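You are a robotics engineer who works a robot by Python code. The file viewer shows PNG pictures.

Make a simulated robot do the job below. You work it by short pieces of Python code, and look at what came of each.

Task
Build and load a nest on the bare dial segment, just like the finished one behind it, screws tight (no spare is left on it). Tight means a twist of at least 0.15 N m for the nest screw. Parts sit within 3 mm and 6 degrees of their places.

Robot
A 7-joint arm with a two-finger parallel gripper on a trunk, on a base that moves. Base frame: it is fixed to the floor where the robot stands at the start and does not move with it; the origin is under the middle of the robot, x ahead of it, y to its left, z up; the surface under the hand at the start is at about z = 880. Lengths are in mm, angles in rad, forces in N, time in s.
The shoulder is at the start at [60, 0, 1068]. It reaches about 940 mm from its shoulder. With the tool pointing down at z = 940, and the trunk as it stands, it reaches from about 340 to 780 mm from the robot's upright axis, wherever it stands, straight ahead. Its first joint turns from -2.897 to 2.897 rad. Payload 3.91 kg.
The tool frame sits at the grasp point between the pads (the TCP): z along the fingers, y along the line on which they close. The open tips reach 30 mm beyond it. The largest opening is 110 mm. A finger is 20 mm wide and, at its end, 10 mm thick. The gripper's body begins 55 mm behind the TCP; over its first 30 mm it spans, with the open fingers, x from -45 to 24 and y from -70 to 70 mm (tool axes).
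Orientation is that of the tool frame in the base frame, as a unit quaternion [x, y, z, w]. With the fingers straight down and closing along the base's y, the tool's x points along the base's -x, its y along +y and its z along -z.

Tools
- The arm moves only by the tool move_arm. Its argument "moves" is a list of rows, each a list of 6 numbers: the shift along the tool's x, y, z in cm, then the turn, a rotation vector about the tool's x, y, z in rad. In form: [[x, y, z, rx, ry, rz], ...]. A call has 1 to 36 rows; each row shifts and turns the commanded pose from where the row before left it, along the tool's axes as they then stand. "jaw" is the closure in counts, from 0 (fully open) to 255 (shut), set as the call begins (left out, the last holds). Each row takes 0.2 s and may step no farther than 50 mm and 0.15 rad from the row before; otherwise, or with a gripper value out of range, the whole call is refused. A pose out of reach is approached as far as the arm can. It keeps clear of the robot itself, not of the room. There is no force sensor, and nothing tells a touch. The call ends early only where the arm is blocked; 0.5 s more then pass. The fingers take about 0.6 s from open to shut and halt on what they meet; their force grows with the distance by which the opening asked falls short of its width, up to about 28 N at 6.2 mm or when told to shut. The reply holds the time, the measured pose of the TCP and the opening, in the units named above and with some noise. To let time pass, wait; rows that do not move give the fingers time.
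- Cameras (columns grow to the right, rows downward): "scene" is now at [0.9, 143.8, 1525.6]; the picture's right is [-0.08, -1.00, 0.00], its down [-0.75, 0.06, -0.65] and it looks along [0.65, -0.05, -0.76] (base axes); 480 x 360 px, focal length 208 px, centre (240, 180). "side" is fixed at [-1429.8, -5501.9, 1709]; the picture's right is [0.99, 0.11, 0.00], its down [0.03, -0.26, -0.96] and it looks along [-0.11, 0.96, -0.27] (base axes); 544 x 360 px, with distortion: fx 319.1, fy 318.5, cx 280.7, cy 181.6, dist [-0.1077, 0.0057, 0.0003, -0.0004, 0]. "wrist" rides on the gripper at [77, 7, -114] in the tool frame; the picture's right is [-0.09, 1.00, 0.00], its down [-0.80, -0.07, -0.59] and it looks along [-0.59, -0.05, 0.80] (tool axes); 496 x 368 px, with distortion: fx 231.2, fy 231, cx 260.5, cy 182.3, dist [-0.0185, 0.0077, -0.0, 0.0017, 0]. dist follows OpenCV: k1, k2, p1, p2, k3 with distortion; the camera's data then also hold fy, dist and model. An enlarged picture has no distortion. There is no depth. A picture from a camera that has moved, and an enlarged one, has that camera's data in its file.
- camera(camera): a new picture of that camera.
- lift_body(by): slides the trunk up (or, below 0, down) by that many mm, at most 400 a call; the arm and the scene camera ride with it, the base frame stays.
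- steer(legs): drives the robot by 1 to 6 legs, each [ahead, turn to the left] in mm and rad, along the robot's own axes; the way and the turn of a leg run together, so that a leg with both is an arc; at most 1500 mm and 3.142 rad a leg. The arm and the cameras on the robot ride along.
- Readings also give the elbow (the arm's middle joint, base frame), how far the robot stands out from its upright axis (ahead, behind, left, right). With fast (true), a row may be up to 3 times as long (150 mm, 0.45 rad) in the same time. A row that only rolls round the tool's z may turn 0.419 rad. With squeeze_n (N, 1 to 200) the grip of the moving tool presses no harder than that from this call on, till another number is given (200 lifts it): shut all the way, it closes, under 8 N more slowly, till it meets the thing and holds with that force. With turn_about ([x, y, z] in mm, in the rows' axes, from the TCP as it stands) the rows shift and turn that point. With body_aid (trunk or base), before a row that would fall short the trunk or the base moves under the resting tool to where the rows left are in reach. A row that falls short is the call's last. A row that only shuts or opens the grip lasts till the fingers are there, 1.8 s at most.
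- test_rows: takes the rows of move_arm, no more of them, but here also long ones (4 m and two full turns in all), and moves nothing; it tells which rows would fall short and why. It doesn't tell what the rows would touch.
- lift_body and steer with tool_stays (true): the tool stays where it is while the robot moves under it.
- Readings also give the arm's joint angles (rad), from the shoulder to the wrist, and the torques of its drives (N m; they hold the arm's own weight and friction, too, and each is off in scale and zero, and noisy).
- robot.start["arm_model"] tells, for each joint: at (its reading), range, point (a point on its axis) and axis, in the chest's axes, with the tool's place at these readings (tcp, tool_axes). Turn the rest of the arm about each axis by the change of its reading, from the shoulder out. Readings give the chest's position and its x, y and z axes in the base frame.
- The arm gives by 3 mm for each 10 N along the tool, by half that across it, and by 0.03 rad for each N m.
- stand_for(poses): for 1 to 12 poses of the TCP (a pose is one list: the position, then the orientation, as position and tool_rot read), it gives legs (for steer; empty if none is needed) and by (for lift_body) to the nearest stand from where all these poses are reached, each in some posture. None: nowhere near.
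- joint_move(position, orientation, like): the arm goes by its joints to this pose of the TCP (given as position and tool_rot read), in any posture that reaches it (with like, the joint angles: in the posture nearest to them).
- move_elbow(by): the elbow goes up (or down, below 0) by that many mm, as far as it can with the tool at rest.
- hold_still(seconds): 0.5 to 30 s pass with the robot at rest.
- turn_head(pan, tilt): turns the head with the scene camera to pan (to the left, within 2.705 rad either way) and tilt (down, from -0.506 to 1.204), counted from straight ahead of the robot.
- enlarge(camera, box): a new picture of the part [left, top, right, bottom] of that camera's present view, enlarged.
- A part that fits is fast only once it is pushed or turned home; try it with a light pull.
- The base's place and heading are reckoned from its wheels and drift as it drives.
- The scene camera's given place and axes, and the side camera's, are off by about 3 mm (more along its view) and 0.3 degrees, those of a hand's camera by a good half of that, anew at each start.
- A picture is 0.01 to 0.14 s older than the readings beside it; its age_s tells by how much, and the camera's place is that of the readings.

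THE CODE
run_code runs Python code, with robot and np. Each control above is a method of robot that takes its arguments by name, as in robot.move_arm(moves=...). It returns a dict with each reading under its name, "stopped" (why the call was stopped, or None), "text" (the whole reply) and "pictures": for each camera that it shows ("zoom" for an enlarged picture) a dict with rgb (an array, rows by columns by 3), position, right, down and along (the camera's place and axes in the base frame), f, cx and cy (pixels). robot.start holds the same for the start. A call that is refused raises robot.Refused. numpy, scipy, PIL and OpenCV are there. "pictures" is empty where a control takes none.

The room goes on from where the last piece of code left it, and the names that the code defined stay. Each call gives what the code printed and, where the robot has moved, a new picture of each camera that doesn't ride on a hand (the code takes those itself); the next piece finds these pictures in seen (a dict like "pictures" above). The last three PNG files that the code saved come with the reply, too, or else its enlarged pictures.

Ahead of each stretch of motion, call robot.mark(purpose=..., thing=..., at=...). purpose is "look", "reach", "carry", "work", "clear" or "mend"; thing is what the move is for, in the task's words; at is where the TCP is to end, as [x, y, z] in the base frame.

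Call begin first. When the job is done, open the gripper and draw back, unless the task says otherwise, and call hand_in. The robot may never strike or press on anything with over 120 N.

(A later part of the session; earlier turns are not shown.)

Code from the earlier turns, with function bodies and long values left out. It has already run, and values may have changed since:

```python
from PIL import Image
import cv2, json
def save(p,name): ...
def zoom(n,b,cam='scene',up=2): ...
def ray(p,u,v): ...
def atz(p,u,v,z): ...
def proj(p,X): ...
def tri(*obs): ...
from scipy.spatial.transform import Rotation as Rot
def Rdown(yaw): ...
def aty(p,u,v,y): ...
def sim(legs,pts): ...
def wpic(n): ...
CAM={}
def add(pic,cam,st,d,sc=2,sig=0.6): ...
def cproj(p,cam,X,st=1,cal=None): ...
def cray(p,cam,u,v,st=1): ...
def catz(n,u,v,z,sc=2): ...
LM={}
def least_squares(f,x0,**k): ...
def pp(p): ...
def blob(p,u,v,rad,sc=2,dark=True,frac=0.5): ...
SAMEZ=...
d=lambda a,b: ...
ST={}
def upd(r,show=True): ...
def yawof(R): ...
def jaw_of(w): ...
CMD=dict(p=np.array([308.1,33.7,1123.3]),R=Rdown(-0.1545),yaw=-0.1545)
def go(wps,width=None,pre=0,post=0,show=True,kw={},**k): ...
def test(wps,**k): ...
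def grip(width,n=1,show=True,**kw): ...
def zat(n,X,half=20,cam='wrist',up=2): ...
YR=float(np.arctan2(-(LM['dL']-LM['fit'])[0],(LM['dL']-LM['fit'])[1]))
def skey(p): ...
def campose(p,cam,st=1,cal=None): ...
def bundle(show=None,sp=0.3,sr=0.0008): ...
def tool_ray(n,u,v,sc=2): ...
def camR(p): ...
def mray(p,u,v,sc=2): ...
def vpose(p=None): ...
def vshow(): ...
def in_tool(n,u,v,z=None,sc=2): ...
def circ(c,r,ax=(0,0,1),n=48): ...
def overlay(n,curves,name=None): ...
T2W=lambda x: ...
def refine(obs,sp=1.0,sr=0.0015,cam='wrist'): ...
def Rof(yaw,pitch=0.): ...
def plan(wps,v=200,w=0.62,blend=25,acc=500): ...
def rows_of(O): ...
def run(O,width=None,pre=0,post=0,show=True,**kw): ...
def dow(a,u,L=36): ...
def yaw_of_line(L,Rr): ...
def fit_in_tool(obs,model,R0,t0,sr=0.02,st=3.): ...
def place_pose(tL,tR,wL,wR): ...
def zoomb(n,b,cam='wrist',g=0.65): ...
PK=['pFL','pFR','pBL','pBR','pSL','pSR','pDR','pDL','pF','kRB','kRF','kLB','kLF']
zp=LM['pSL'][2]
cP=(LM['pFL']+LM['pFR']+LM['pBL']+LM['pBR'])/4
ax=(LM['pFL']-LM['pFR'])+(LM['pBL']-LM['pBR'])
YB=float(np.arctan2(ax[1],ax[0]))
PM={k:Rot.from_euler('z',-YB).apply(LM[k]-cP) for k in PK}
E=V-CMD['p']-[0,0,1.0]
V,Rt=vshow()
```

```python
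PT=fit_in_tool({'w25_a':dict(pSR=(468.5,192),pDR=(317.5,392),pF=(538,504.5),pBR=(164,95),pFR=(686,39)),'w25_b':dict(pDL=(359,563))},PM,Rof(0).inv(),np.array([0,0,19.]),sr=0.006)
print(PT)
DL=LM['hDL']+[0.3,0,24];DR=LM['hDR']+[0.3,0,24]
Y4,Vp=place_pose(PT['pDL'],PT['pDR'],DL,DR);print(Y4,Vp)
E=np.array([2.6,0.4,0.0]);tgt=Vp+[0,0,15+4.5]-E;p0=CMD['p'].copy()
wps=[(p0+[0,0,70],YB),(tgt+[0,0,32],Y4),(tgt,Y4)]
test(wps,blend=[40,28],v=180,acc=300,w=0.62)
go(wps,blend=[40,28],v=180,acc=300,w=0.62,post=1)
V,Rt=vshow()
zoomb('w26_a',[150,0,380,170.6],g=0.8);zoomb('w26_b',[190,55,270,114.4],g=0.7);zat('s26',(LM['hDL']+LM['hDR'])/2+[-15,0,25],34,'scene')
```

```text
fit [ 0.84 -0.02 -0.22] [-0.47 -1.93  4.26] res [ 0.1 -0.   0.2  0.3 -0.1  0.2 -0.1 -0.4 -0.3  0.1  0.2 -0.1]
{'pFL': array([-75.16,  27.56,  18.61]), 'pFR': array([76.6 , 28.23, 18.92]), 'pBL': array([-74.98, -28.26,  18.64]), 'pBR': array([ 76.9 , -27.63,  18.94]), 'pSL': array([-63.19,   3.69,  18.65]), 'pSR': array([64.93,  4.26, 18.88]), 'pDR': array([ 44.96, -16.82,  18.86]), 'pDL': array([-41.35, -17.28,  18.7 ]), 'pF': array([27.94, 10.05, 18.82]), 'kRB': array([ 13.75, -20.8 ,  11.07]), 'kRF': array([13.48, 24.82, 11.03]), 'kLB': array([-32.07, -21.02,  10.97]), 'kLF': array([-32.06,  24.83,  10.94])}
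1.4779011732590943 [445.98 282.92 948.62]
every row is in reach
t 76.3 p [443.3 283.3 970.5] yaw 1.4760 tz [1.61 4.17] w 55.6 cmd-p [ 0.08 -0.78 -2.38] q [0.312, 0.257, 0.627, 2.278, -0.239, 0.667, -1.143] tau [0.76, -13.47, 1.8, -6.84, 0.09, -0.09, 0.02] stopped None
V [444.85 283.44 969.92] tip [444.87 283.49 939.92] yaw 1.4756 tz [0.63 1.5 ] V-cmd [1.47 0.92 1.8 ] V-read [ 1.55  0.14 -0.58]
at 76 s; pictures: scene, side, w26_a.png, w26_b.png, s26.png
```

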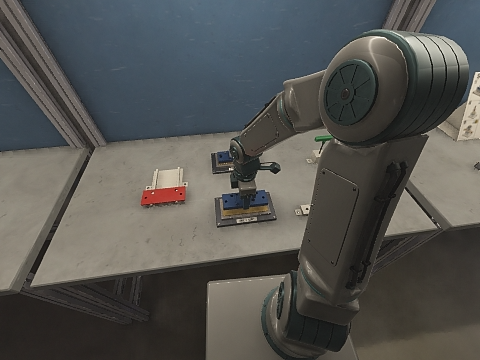

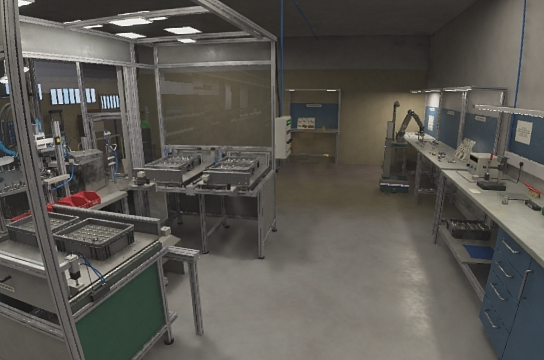

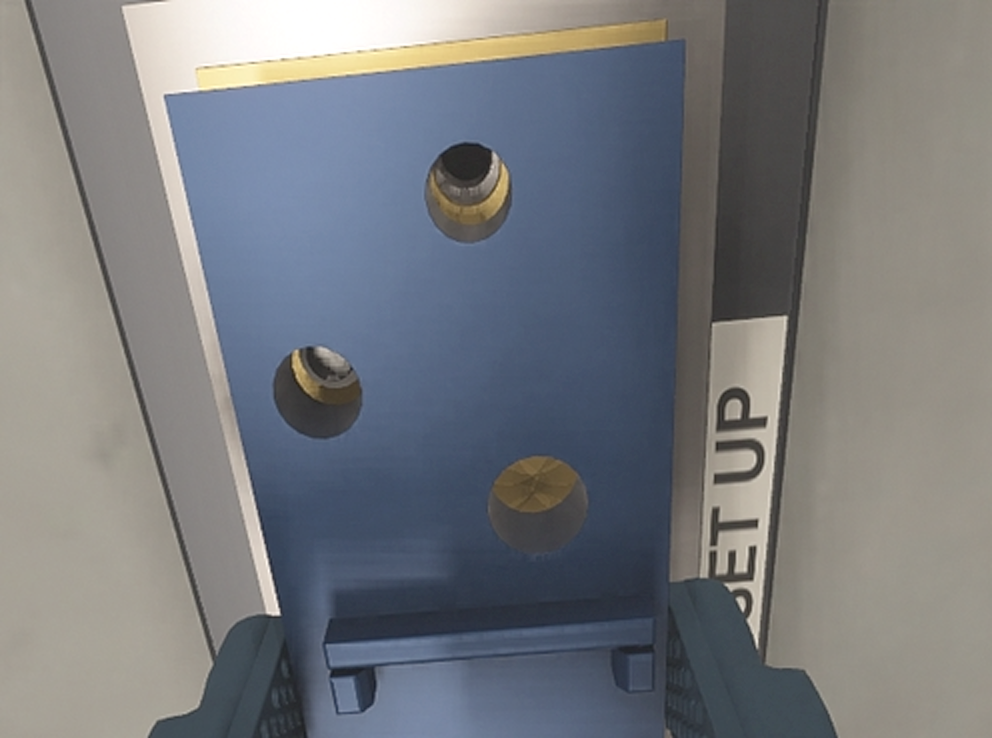

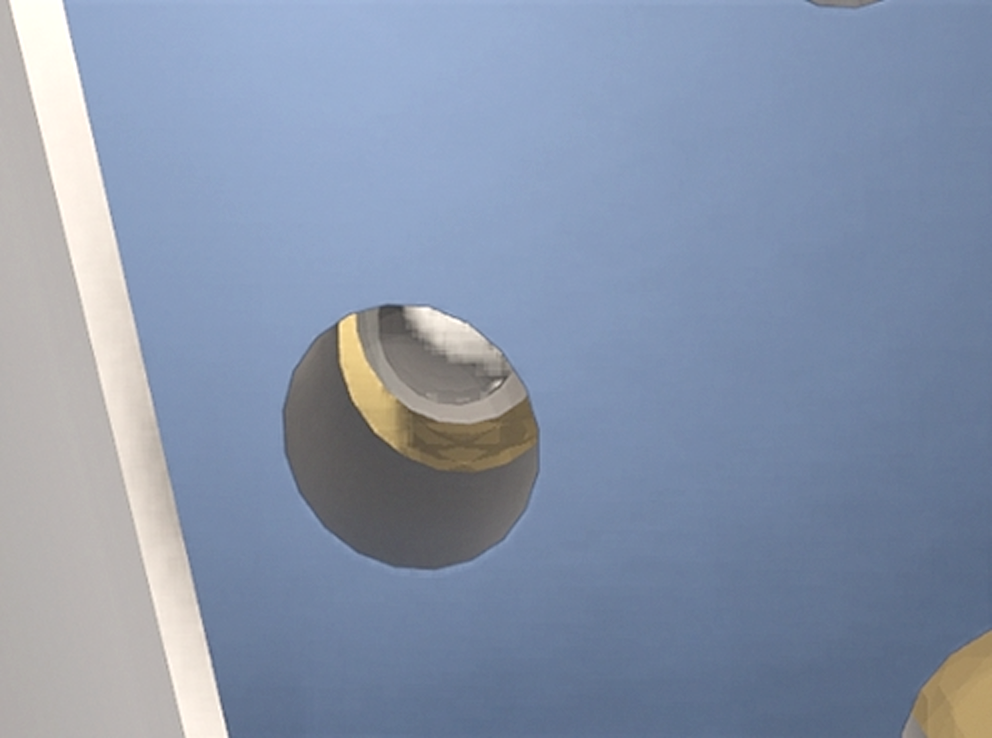

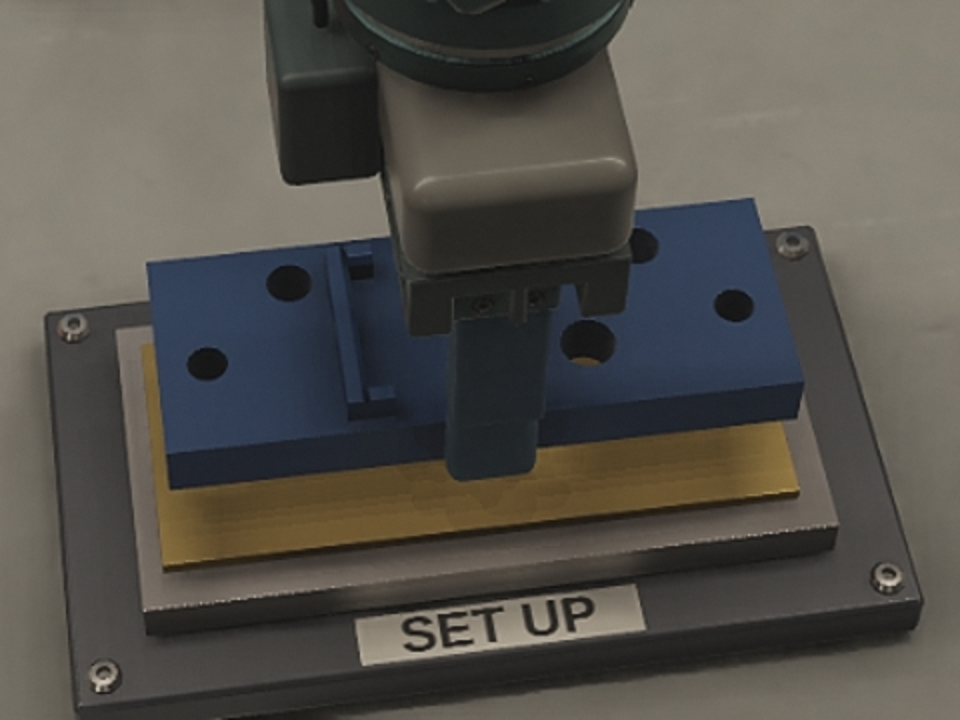

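```python
refine({'w26_a':dict(gBR=(123,6),hSR=(466,156))})
V,Rt=vshow()
print('dowel R seen',catz('w26_b',449,331,929.8),DR)
print('holes now',T2W(PT['pDL']),T2W(PT['pDR']),'dowels',DL,DR)
for k,q in dict(pSL=(207.5,363.5),pSR=(734,305),pDL=(288,283),pF=(587.5,343)).items(): print(k,catz('s26',*q,T2W(PT[k])[2])-T2W(PT[k]))
print('seg check',catz('s26',141,610,905.8)-LM['gFL'],catz('s26',838,525,905.8)-LM['gFR'])
overlay('w26_b',[circ(DR,3.6),circ(DR-[0,0,2],5),circ(T2W(PT['pDR']),5.68),circ(T2W(PT['pDR']+[0,0,15]),5.68)])
```

```text
refine [-0.25  0.57 -0.86] [ 0.01 -0.59  0.52] res [-0.1 -0.6  0.1  0.7]
V [445.16 283.34 970.95] tip [445.18 283.38 940.95] yaw 1.4748 tz [0.79 1.45] V-cmd [1.78 0.81 2.83] V-read [1.86 0.04 0.45]
dowel R seen [458.82 237.43 929.8 ] [458.56 236.66 929.84]
holes now [466.34 322.87 952.32] [457.6  237.   952.03] dowels [467.01 322.43 929.84] [458.56 236.66 929.84]
pSL [-0.2   0.39  0.  ]
pSR [-0.37  0.52  0.  ]
pDL [-0.24  0.44  0.  ]
pF [-0.62  0.79  0.  ]
seg check [ 0.43  0.81 -0.04] [ 0.01  0.54 -0.02]
at 76 s; pictures: w26_b_o.png
```

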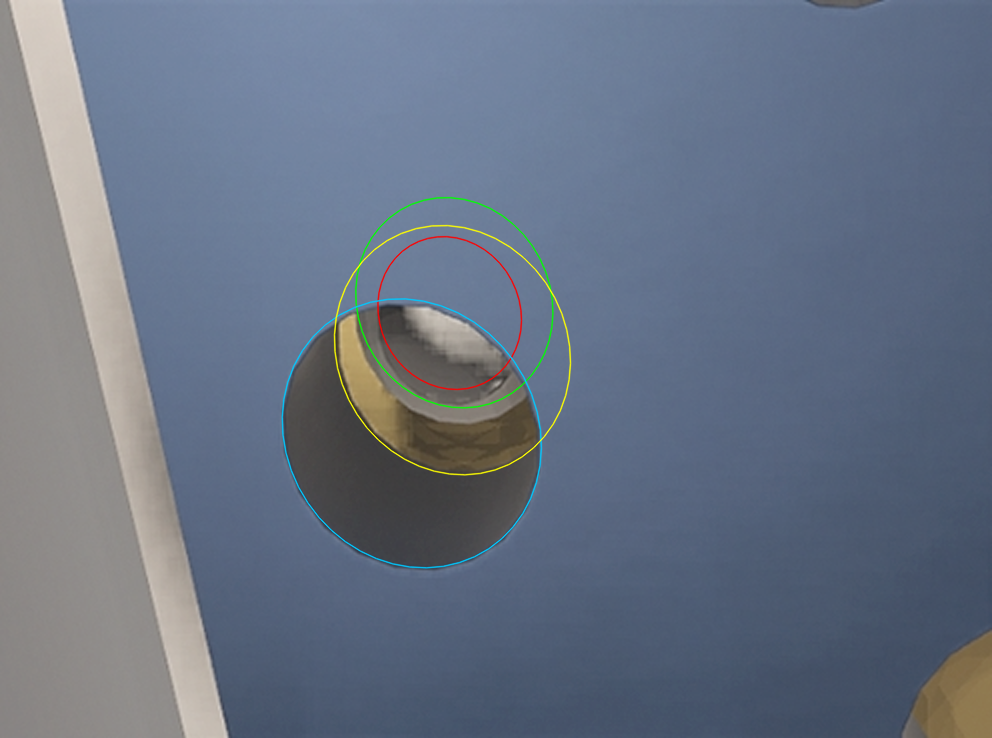

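```python
p0=CMD['p']+[1.0,0,0];Y5=CMD['yaw']+0.003;e0=(ST['p']-CMD['p'])[2]
run(np.array([np.r_[p0+[0,0,-h],Y5] for h in (2,5,7,9,11.5,14)]))
e1=(ST['p']-CMD['p'])[2];print(e0,e1)
if e1-e0<2:
    run(np.array([np.r_[p0+[0,0,-h],Y5] for h in (17,21,25,27.5,29,29.8)]),post=1)
V,Rt=vshow();print(T2W(PT['pDL']),T2W(PT['pDR']))
zoomb('w27_a',[150,0,380,170.6],g=0.8);zat('s27',(LM['hDL']+LM['hDR'])/2+[-15,0,15],34,'scene')
```

```text
t 78.0 p [444.4 282.7 956.2] yaw 1.4817 tz [1.6  4.17] w 55.6 cmd-p [-0.02 -0.18 -2.08] q [0.29, 0.295, 0.604, 2.288, -0.283, 0.625, -1.115] tau [0.19, -13.03, 1.9, -7.15, 0.12, 0.12, 0.05] stopped None
2.380502568286147 2.0805025682861924
t 79.5 p [444.1 281.7 945. ] yaw 1.4817 tz [0. 0.] w 55.6 cmd-p [ 0.28  0.82 -6.68] q [0.267, 0.325, 0.583, 2.29, -0.314, 0.6, -1.086] tau [-0.27, -9.86, 1.38, -3.53, -0.18, -0.75, 0.17] stopped None
V [447.66 282.43 945.06] tip [447.58 282.46 915.06] yaw 1.4828 tz [-2.43  1.31] V-cmd [ 3.28 -0.1   6.74] V-read [3.56 0.73 0.06]
[468.46 322.12 926.37] [460.41 236.18 926.11]
at 80 s; pictures: scene, side, w27_a.png, s27.png
```

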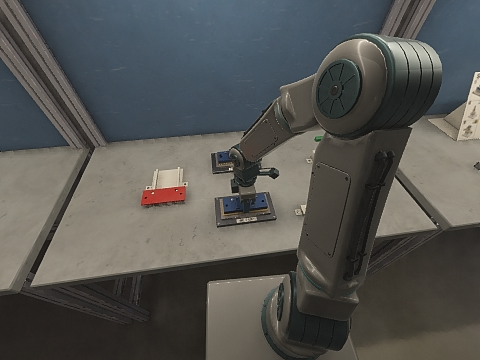

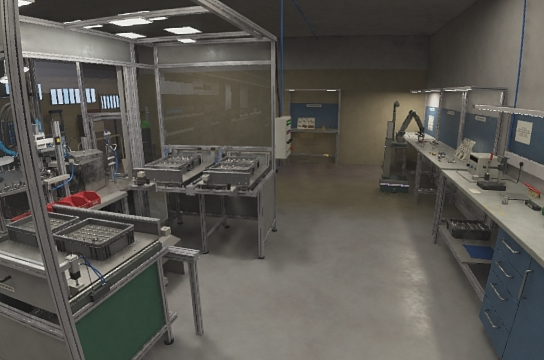

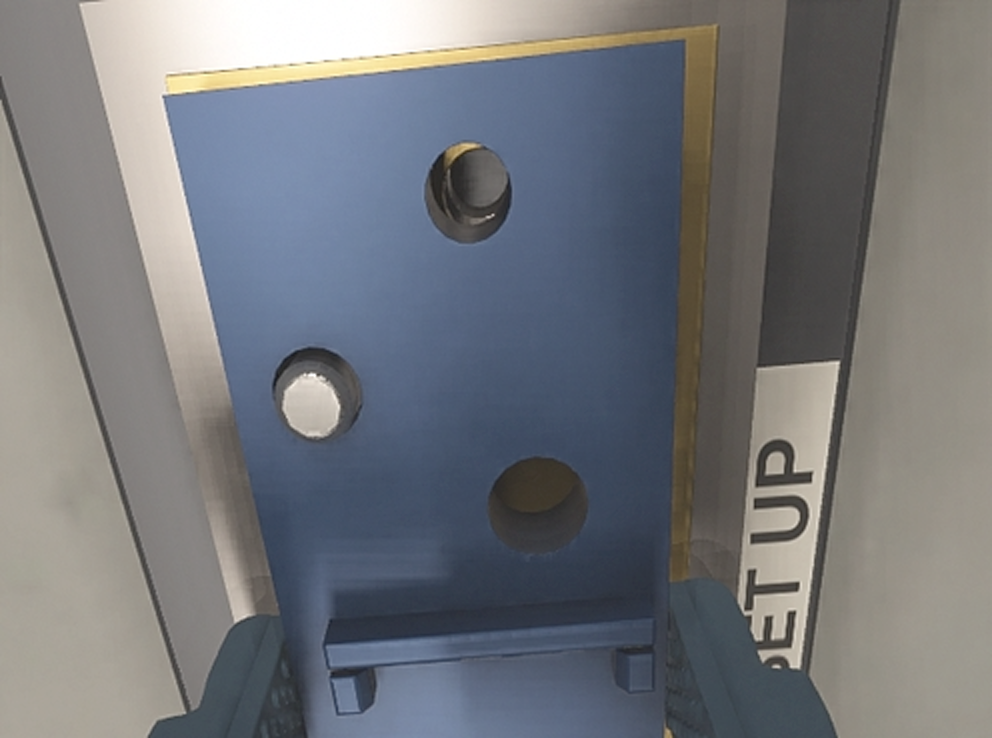

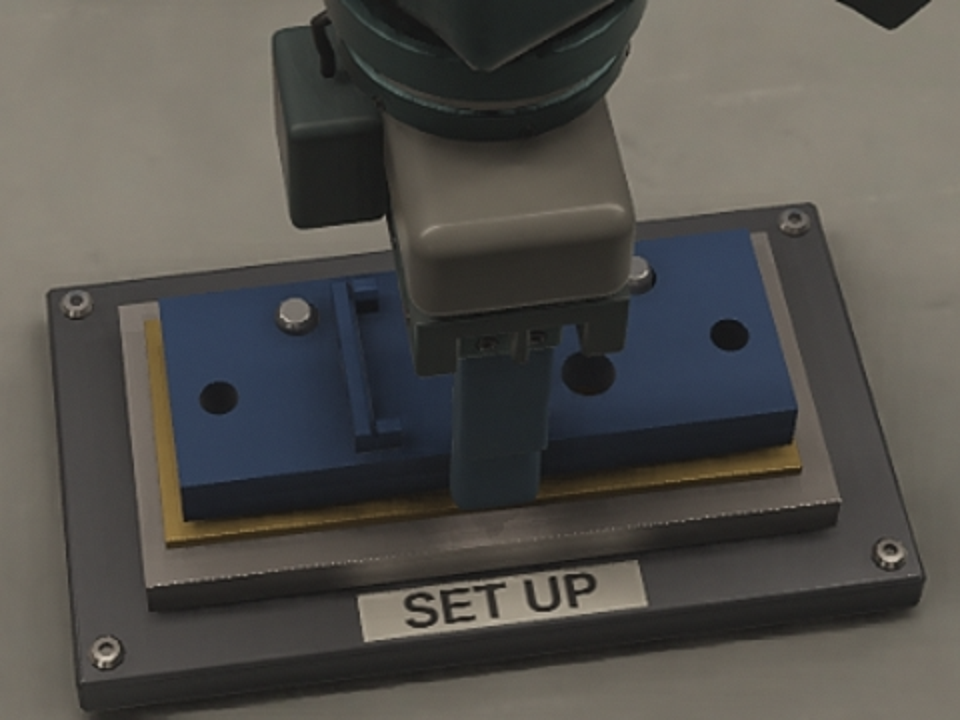

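```python
zoomb('w27_b',[225,15,295,67],g=0.6)
refine({'w27_a':dict(gBR=(80,3),hSR=(478,176))})
V,Rt=vshow()
for k in ['SL','SR','DL','DR']: print(k,T2W(PT['p'+k])-LM['h'+k])
for k,q in dict(SL=(218.5,397.5),SR=(729,335)).items(): print('scene',k,catz('s27',*q,925.6)-LM['h'+k])
print('seg check',catz('s27',146,588,905.8)-LM['gFL'],catz('s27',842,501,905.8)-LM['gFR'])
print('shim corners',catz('s27',166,541,909.3),catz('s27',802,468,909.3),catz('w27_a',717,25,909.3),catz('w27_a',167,74,909.3))
overlay('w27_b',[circ(LM['hSR'],4.1),circ(T2W(PT['pSR']),4.9),circ(T2W(PT['pSR']+[0,0,16]),4.9)])
```

```text
refine [ 1.2  0.7 -1.4] [ 0.05 -0.83  1.78] res [ 0.2 -1.2 -0.1  1.4]
V [446.54 282.34 946.61] tip [446.45 282.38 916.61] yaw 1.4808 tz [-2.82  1.33] V-cmd [ 2.16 -0.18  8.29] V-read [2.44 0.64 1.61]
SL [ 0.67 -0.77 22.16]
SR [ 0.99 -0.7  21.78]
DL [ 0.69 -0.43 22.06]
DR [ 0.93 -0.59 21.8 ]
scene SL [ 0.83 -0.58 19.72]
scene SR [ 1.32 -0.59 19.72]
seg check [-0.2   0.2  -0.04] [-0.05 -0.1  -0.02]
shim corners [421.68 365.03 909.3 ] [404.83 208.07 909.3 ] [404.57 208.24 909.3 ] [470.66 201.01 909.3 ]
at 80 s; pictures: w27_b.png, w27_b_o.png
```

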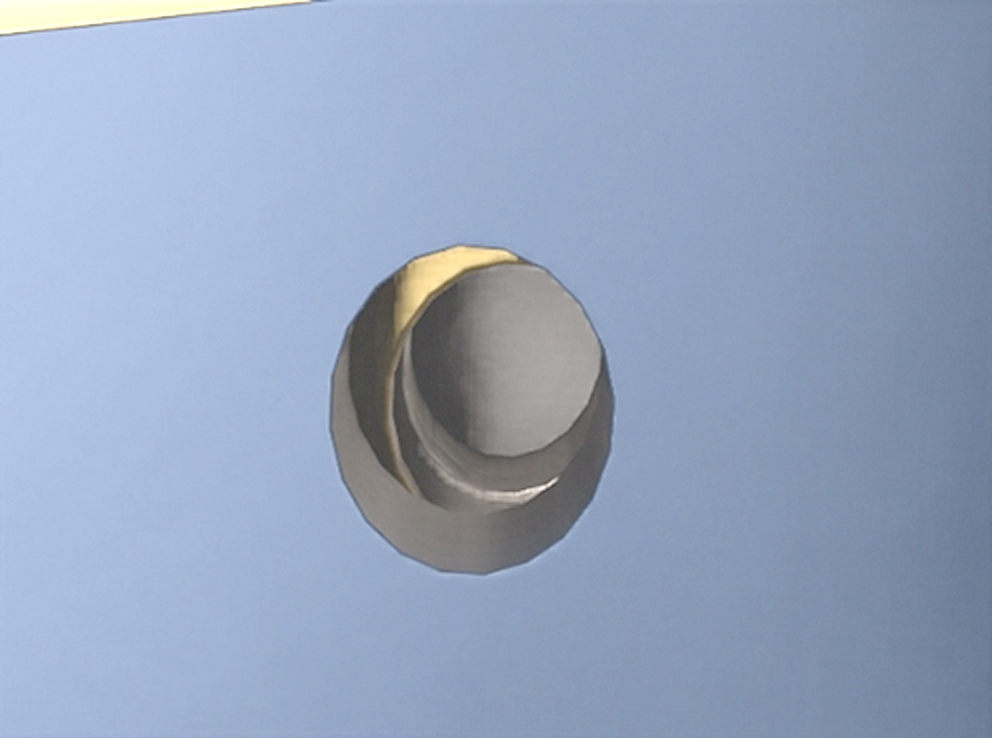

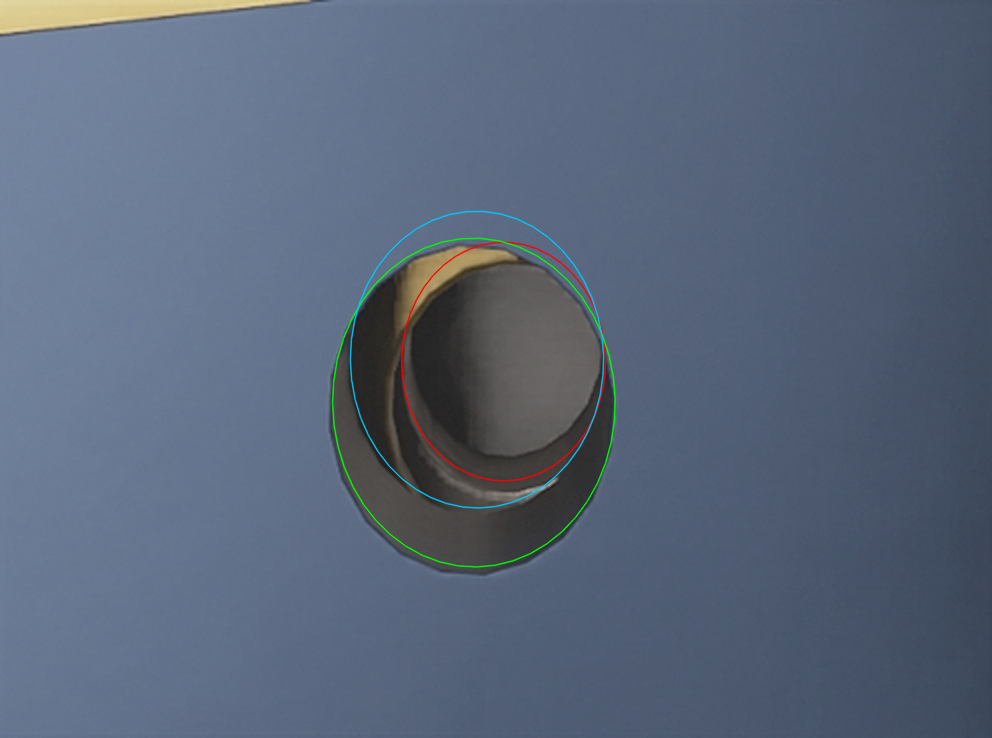

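```python
p0=CMD['p'].copy();dv=np.array([-1.0,0.5,0])
run(np.array([np.r_[p0+[0,0,3],Y5],np.r_[p0+dv*0.5+[0,0,5.5],Y5],np.r_[p0+dv+[0,0,5.5],Y5],np.r_[p0+dv+[0,0,4.2],Y5]]),post=1)
V,Rt=vshow()
zoomb('w28_b',[225,15,295,67],g=0.6);zat('s28',(LM['hDL']+LM['hDR'])/2+[-15,0,15],34,'scene')
```

```text
t 80.7 p [443.6 281.9 943.9] yaw 1.4817 tz [0.13 2.83] w 55.6 cmd-p [-0.22  1.12 -1.38] q [0.269, 0.319, 0.585, 2.295, -0.311, 0.599, -1.087] tau [0.9, -13.04, 2.67, -5.48, 0.27, -0.17, -0.08] stopped None
V [446.02 282.89 943.95] tip [445.97 282.92 913.95] yaw 1.4828 tz [-1.8   1.01] V-cmd [ 2.64 -0.13  1.43] V-read [2.42 0.99 0.05]
at 81 s; pictures: scene, side, w28_b.png, s28.png
```

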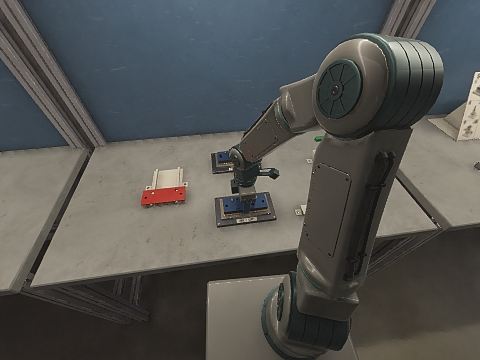

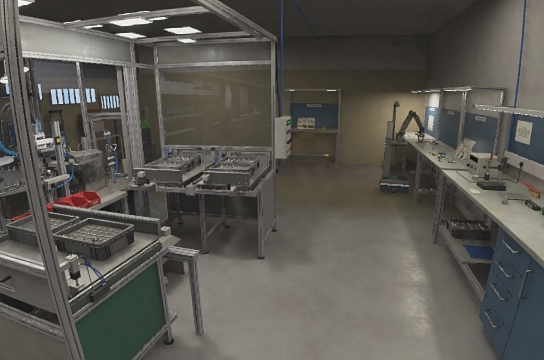

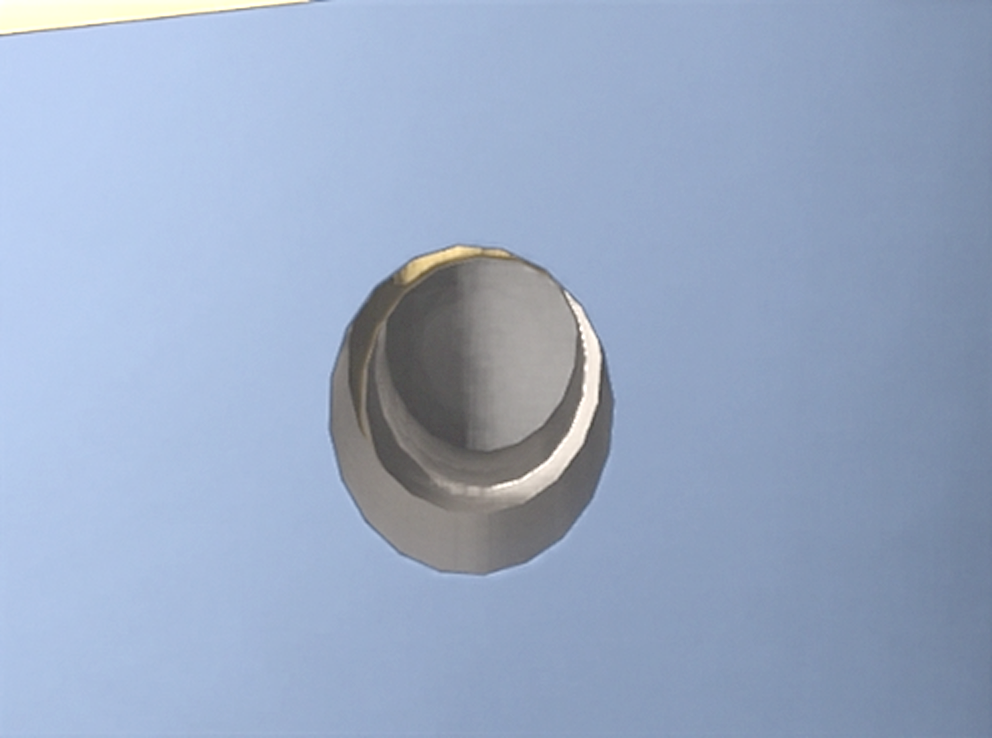

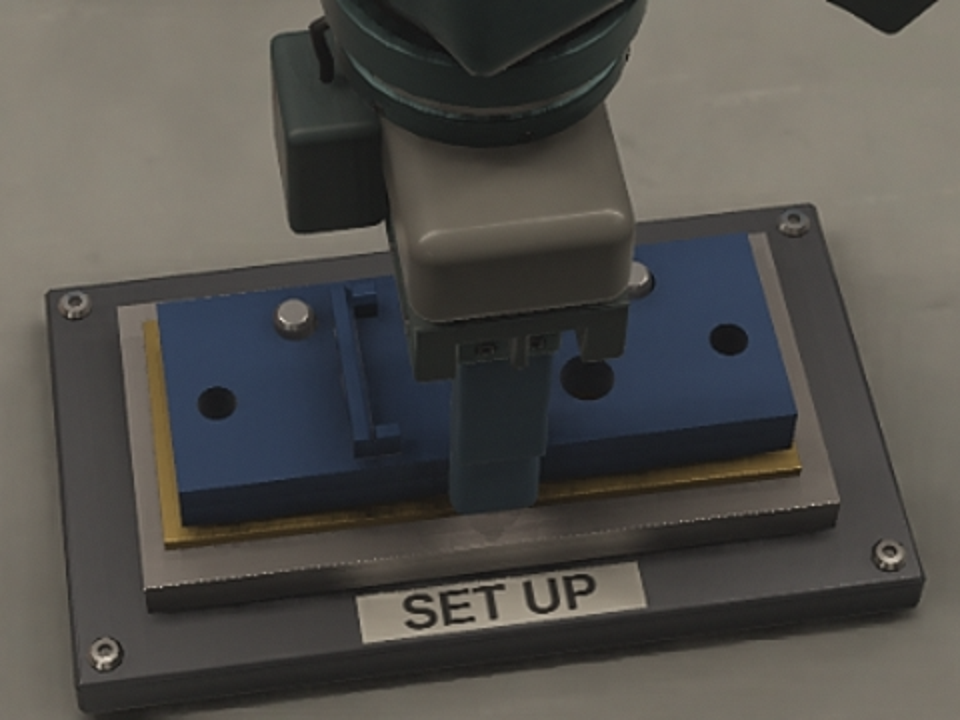

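```python
for k,q in dict(SL=(217,402.5),SR=(729,339)).items(): print('scene',k,catz('s28',*q,925.1)-LM['h'+k])
robot.mark(purpose='clear',thing='blue nest plate',at=[446,283,975])
p0=CMD['p'].copy()
run(np.array([np.r_[p0+[0,0,h],Y5] for h in (0,2,12,28)]),width=68)
robot.mark(purpose='reach',thing='first nest screw',at=[378,-3,940])
print(LM['s1'],LM['s2'],LM['fit'],LM['rFL'])
E=np.array([2.6,0.8,0.5]);tgt=np.r_[LM['s1'][:2],962]-E;p0=CMD['p'].copy();Y6=YR+np.pi/2
wps=[(p0+[0,0,28],Y5),(tgt+[0,0,30],Y6),(tgt,Y6)]
test(wps,blend=[22,26])
go(wps,width=27,blend=[22,26],acc=400,post=1)
V,Rt=vshow()
zat('w29_a',LM['s1']+[0,-8,-5],70);zat('s29',(LM['hDL']+LM['hDR'])/2+[-15,0,15],32,'scene')
```

```text
scene SL [ 0.08 -0.27 19.22]
scene SR [ 0.76 -0.58 19.22]
t 82.2 p [443.1 282.7 972.3] yaw 1.4817 tz [0.13 2.83] w 68.7 cmd-p [ 0.28  0.32 -1.78] q [0.312, 0.255, 0.625, 2.274, -0.237, 0.672, -1.152] tau [0.54, -11.8, 1.95, -6.21, 0.12, 0.06, -0.02] stopped None
[377.62  -2.82 916.74] [374.27 -37.76 916.73] [370.85 -72.78 915.61] [368.29  86.5  897.49]
every row is in reach
t 84.7 p [376.8  -4.1 963.3] yaw 1.4789 tz [-1.22  4.3 ] w 27.1 cmd-p [-1.78  0.48 -1.8 ] q [0.862, 0.297, 0.346, 2.201, -0.159, 0.67, -2.04] tau [-0.05, -13.7, 1.37, -6.41, 0.11, 0.06, 0.03] stopped None
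V [379.5   -4.79 963.55] tip [379.42  -4.71 933.55] yaw 1.4788 tz [-2.93  2.55] V-cmd [ 4.49 -1.17  2.05] V-read [ 2.7  -0.69  0.25]
at 85 s; pictures: scene, side, w29_a.png, s29.png
```

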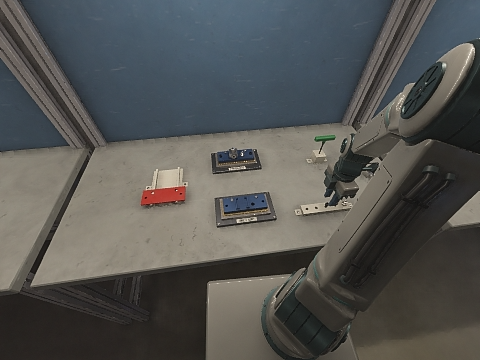

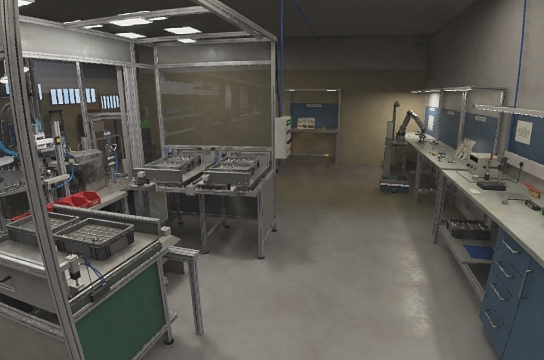

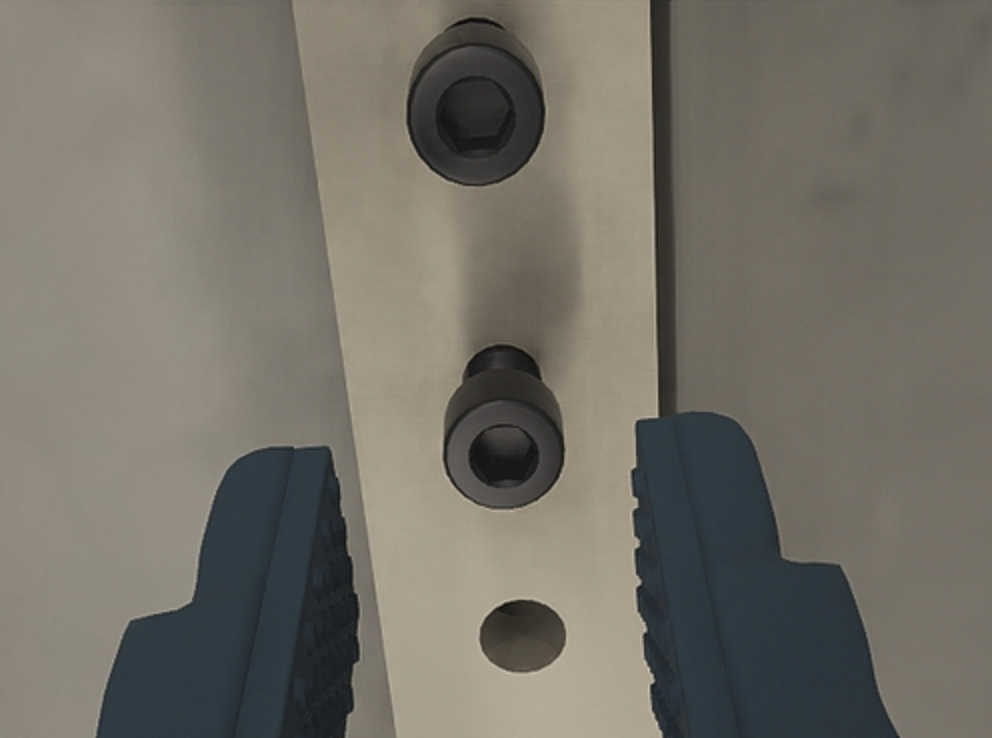

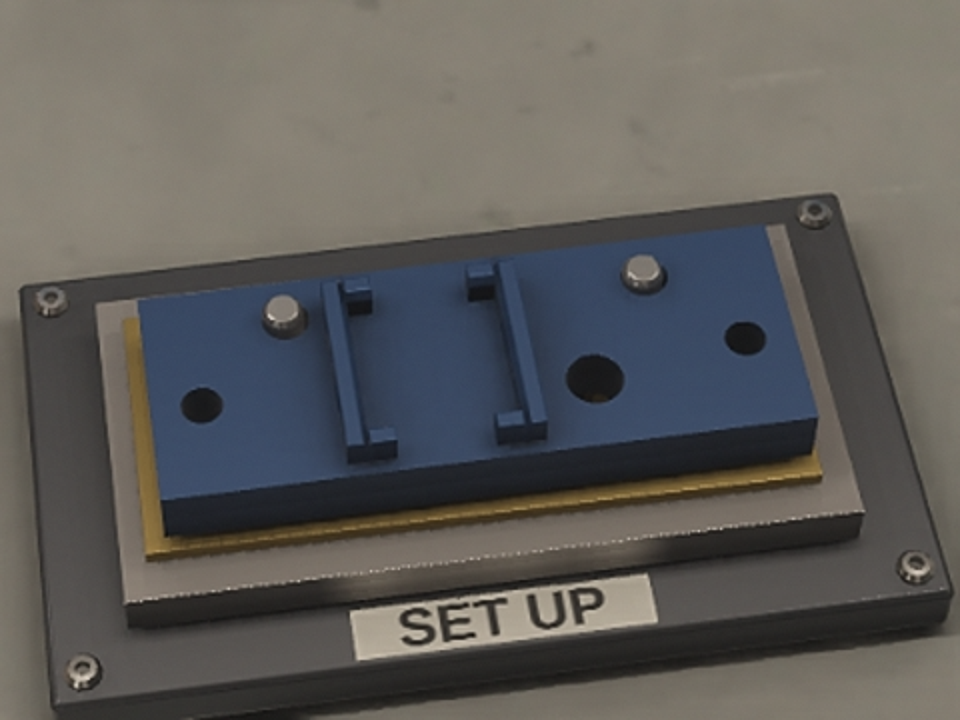

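```python
ZP=925.0
for k,q in dict(SL=(201.5,404.5),SR=(745,338)).items(): print('scene',k,catz('s29',*q,ZP)-LM['h'+k])
print('seg check',catz('s29',125,604,905.8)-LM['gFL'],catz('s29',864,513,905.8)-LM['gFR'])
add('w29_a','wrist',1,dict(s1=(504,454),s2=(476,115)),sig=0.8)
refine({'w29_a':dict(s1=(504,454),s2=(476,115))})
V,Rt=vshow()
dv=LM['s1']-V;dv[2]=LM['s1'][2]-7.5+30-V[2];print(dv)
go([(CMD['p']+dv,Y6)],v=70,acc=200,post=1)
V,Rt=vshow()
zat('w30_a',LM['s1']+[0,0,-4],45)
overlay('w30_a',[circ(LM['s1'],6.5),circ(T2W([0,0,V[2]-LM['s1'][2]]),6.5)])
```

```text
scene SL [ 0.25 -0.24 19.12]
scene SR [ 0.69 -0.4  19.12]
seg check [-0.36  0.28 -0.04] [-0.55  0.4  -0.02]
refine [ 0.58  0.6  -0.13] [-0.24  0.49 -0.31] res [ 0.5  0.1 -0.4 -0. ]
V [378.95  -4.25 964.03] tip [378.85  -4.17 934.04] yaw 1.4793 tz [-3.09  2.82] V-cmd [ 3.93 -0.63  2.53] V-read [ 2.15 -0.15  0.73]
[ -1.33   1.43 -24.79]
t 85.8 p [375.8  -3.3 937.6] yaw 1.4746 tz [-2.55  5.79] w 27.1 cmd-p [-2.11  1.1  -0.89] q [0.843, 0.349, 0.325, 2.227, -0.192, 0.595, -2.005] tau [-0.25, -15.15, 1.34, -5.28, 0.04, -0.07, 0.06] stopped None
V [377.89  -3.35 939.07] tip [377.8   -3.22 909.07] yaw 1.4760 tz [-3.15  4.15] V-cmd [ 4.2  -1.15  2.36] V-read [ 2.09 -0.05  1.47]
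at 86 s; pictures: scene, side, w30_a.png, w30_a_o.png
```

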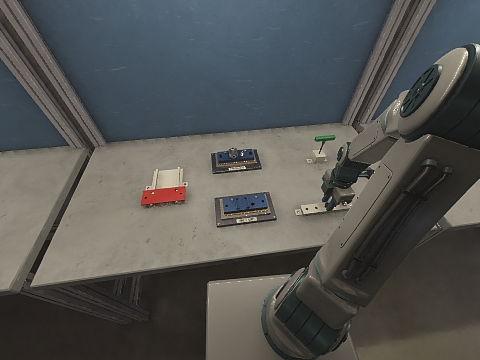

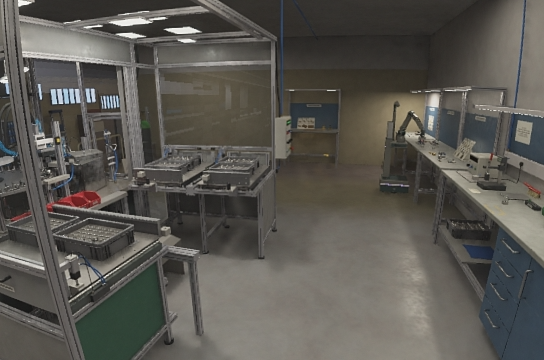

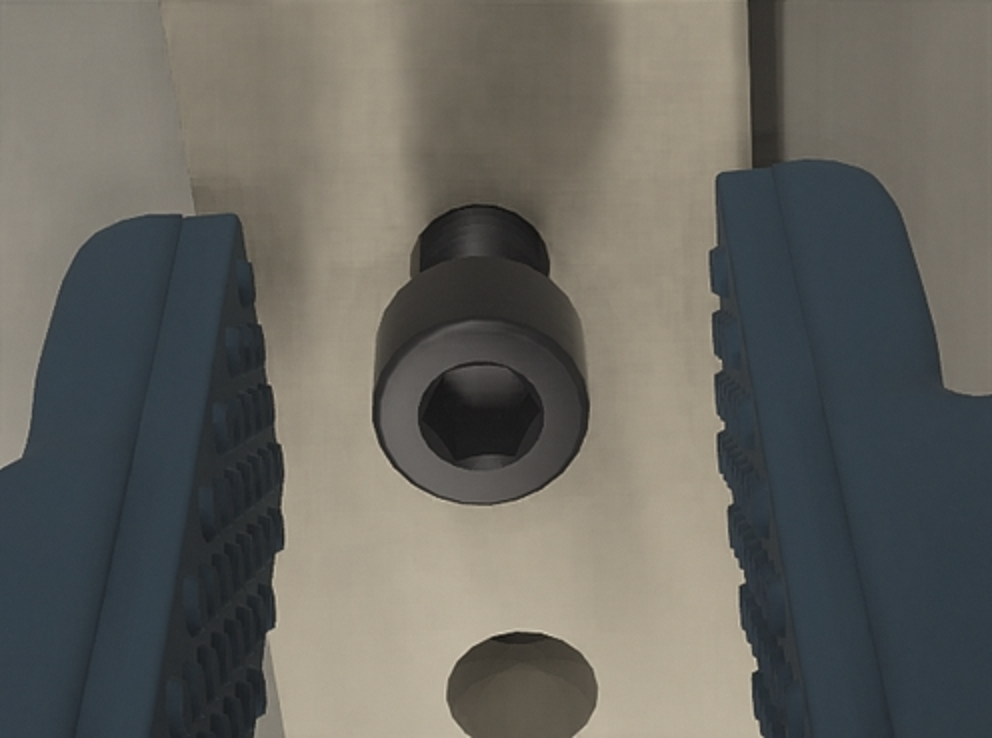

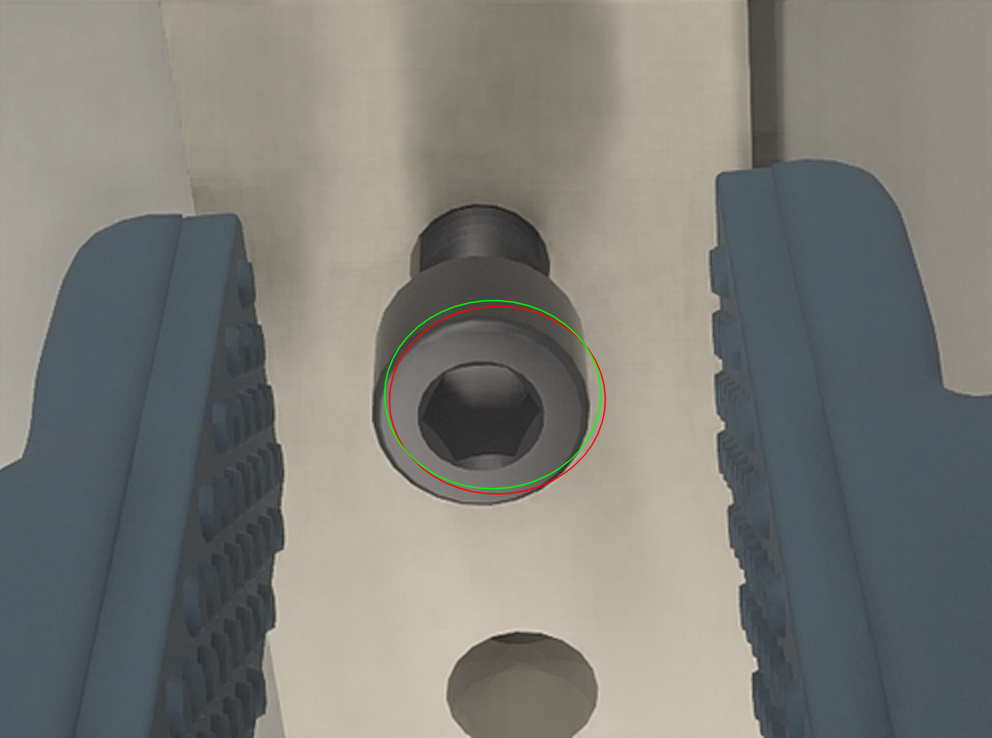

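```python
t=in_tool('w30_a',482,415,21.7);print(t)
dv=Rt.apply([t[0],t[1],0]);dv[2]=0
run(np.array([np.r_[CMD['p']+dv,Y6]]))
grip(0,n=2,squeeze_n=16)
V,Rt=vshow()
zat('w31_a',LM['s1']+[0,0,-4],45)
robot.mark(purpose='carry',thing='first nest screw',at=[448,346,962])
go([(CMD['p']+[0,0,22],Y6)],v=35,acc=120)
V,Rt=vshow()
zat('w32_a',T2W([0,0,34]),45)
```

```text
[-0.82 -0.72 21.7 ]
t 86.4 p [376.3  -2.2 938. ] yaw 1.4760 tz [-2.56  5.78] w 27.1 cmd-p [-1.81  0.75 -1.29] q [0.841, 0.347, 0.325, 2.229, -0.192, 0.595, -2.004] tau [-0.32, -15.45, 1.68, -5.21, -0.01, -0.08, 0.03] stopped None
t 87.8 p [376.5  -2.1 937.9] yaw 1.4760 tz [-2.56  5.78] w 12.3 cmd-p [-2.01  0.65 -1.19] q [0.84, 0.349, 0.325, 2.229, -0.194, 0.595, -2.002] tau [0.08, -14.5, 1.67, -5.85, 0.06, -0.01, 0.03] stopped None
V [378.03  -2.19 937.87] tip [377.97  -2.07 907.87] yaw 1.4750 tz [-1.78  3.94] V-cmd [ 3.54 -0.74  1.17] V-read [ 1.53 -0.09 -0.03]
t 89.2 p [375.2  -2.6 959.8] yaw 1.4760 tz [-2.56  5.78] w 12.3 cmd-p [-0.71  1.15 -1.09] q [0.86, 0.298, 0.344, 2.213, -0.161, 0.656, -2.033] tau [0.46, -14.67, 1.64, -6.68, 0.13, 0.1, -0.04] stopped None
V [376.93  -2.97 960.21] tip [376.85  -2.87 930.21] yaw 1.4748 tz [-2.76  3.27] V-cmd [ 2.45 -1.52  1.5 ] V-read [ 1.73 -0.37  0.41]
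at 89 s; pictures: scene, side, w31_a.png, w32_a.png
```

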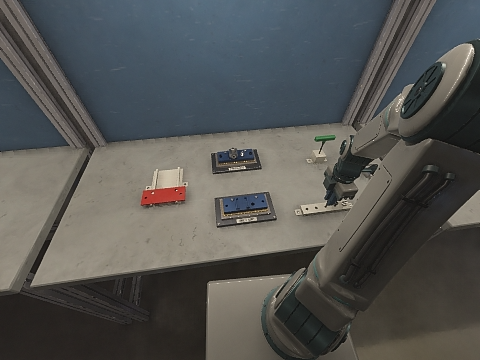

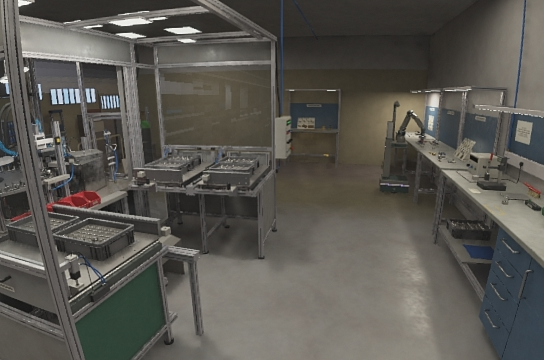

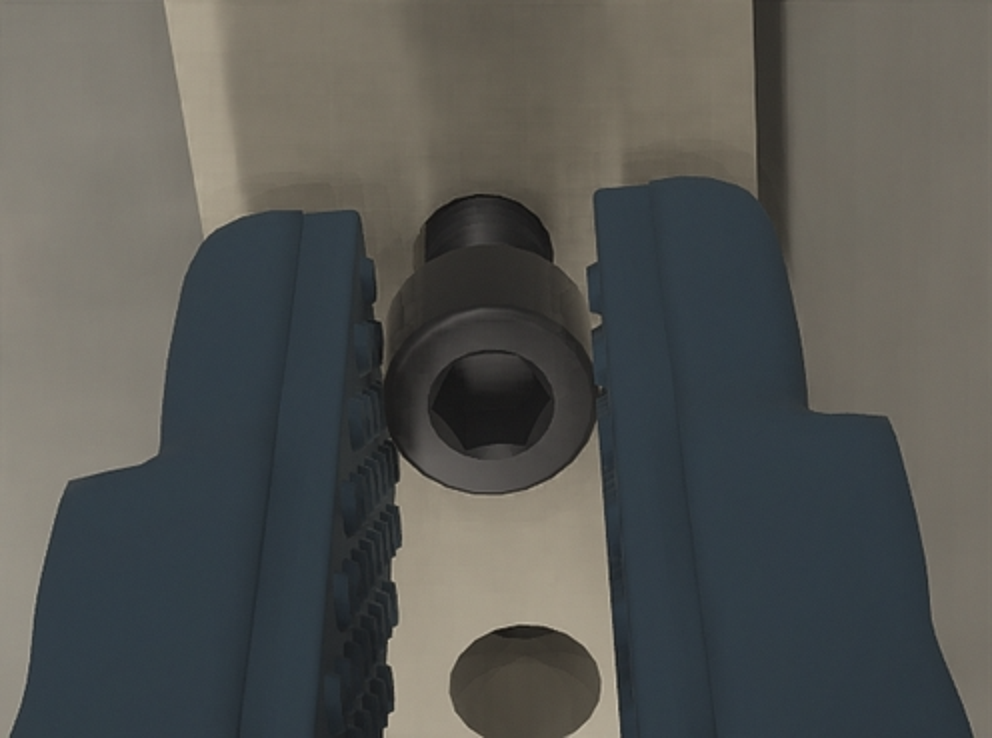

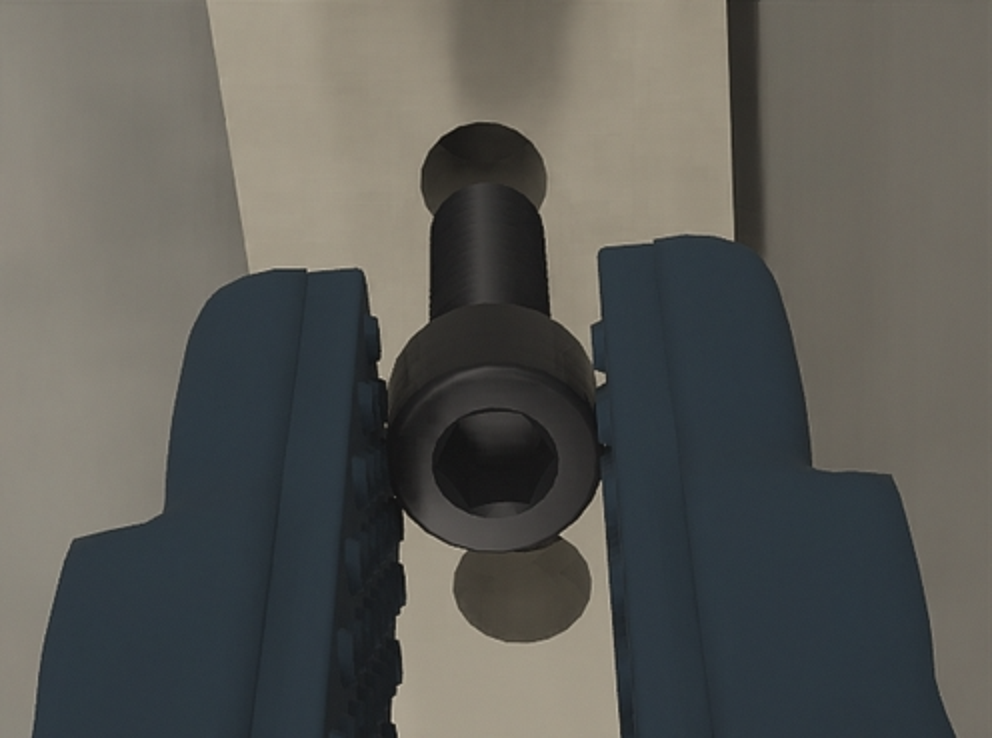

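```python
HT=in_tool('w32_a',495,462,21.4);print(HT,[in_tool('w32_a',486,183,z) for z in (52,54,56)])
robot.mark(purpose='carry',thing='first nest screw',at=[448,346,962])
E=np.array([2.8,0.3,1.2]);Y7=3.25
tgt=np.r_[LM['hSL'][:2],ZP+8+54.4]-E;p0=CMD['p'].copy()
wps=[(p0+[0,0,55],Y6),(tgt+[0,0,25],Y7),(tgt,Y7)]
test(wps,blend=[30,22],v=170,w=0.7,acc=300)
go(wps,blend=[30,22],v=170,w=0.7,acc=300,post=1)
V,Rt=vshow()
zat('w33_a',np.r_[LM['hSL'][:2],ZP+16],45);zoomb('w33_b',[170,0,496,242],g=0.8);zat('s33',np.r_[LM['hSL'][:2],ZP+12],16,'scene')
```

```text
[ 0.52 -0.07 21.4 ] [array([ 4.81, -0.23, 52.  ]), array([ 3.93, -0.31, 54.  ]), array([ 3.05, -0.39, 56.  ])]
every row is in reach
t 93.4 p [445.7 346.3 986.9] yaw -3.0295 tz [0. 0.] w 12.3 cmd-p [-0.68 -0.19 -0.7 ] q [0.36, 0.309, 0.887, 2.217, -0.349, 0.757, -2.648] tau [1.0, -11.91, 2.48, -6.15, 0.07, -0.05, -0.06] stopped None
V [446.96 345.85 987.38] tip [446.93 345.84 957.38] yaw -3.0299 tz [-1.02 -0.25] V-cmd [ 1.95 -0.26  1.18] V-read [ 1.26 -0.45  0.48]
at 93 s; pictures: scene, side, w33_a.png, w33_b.png, s33.png
```

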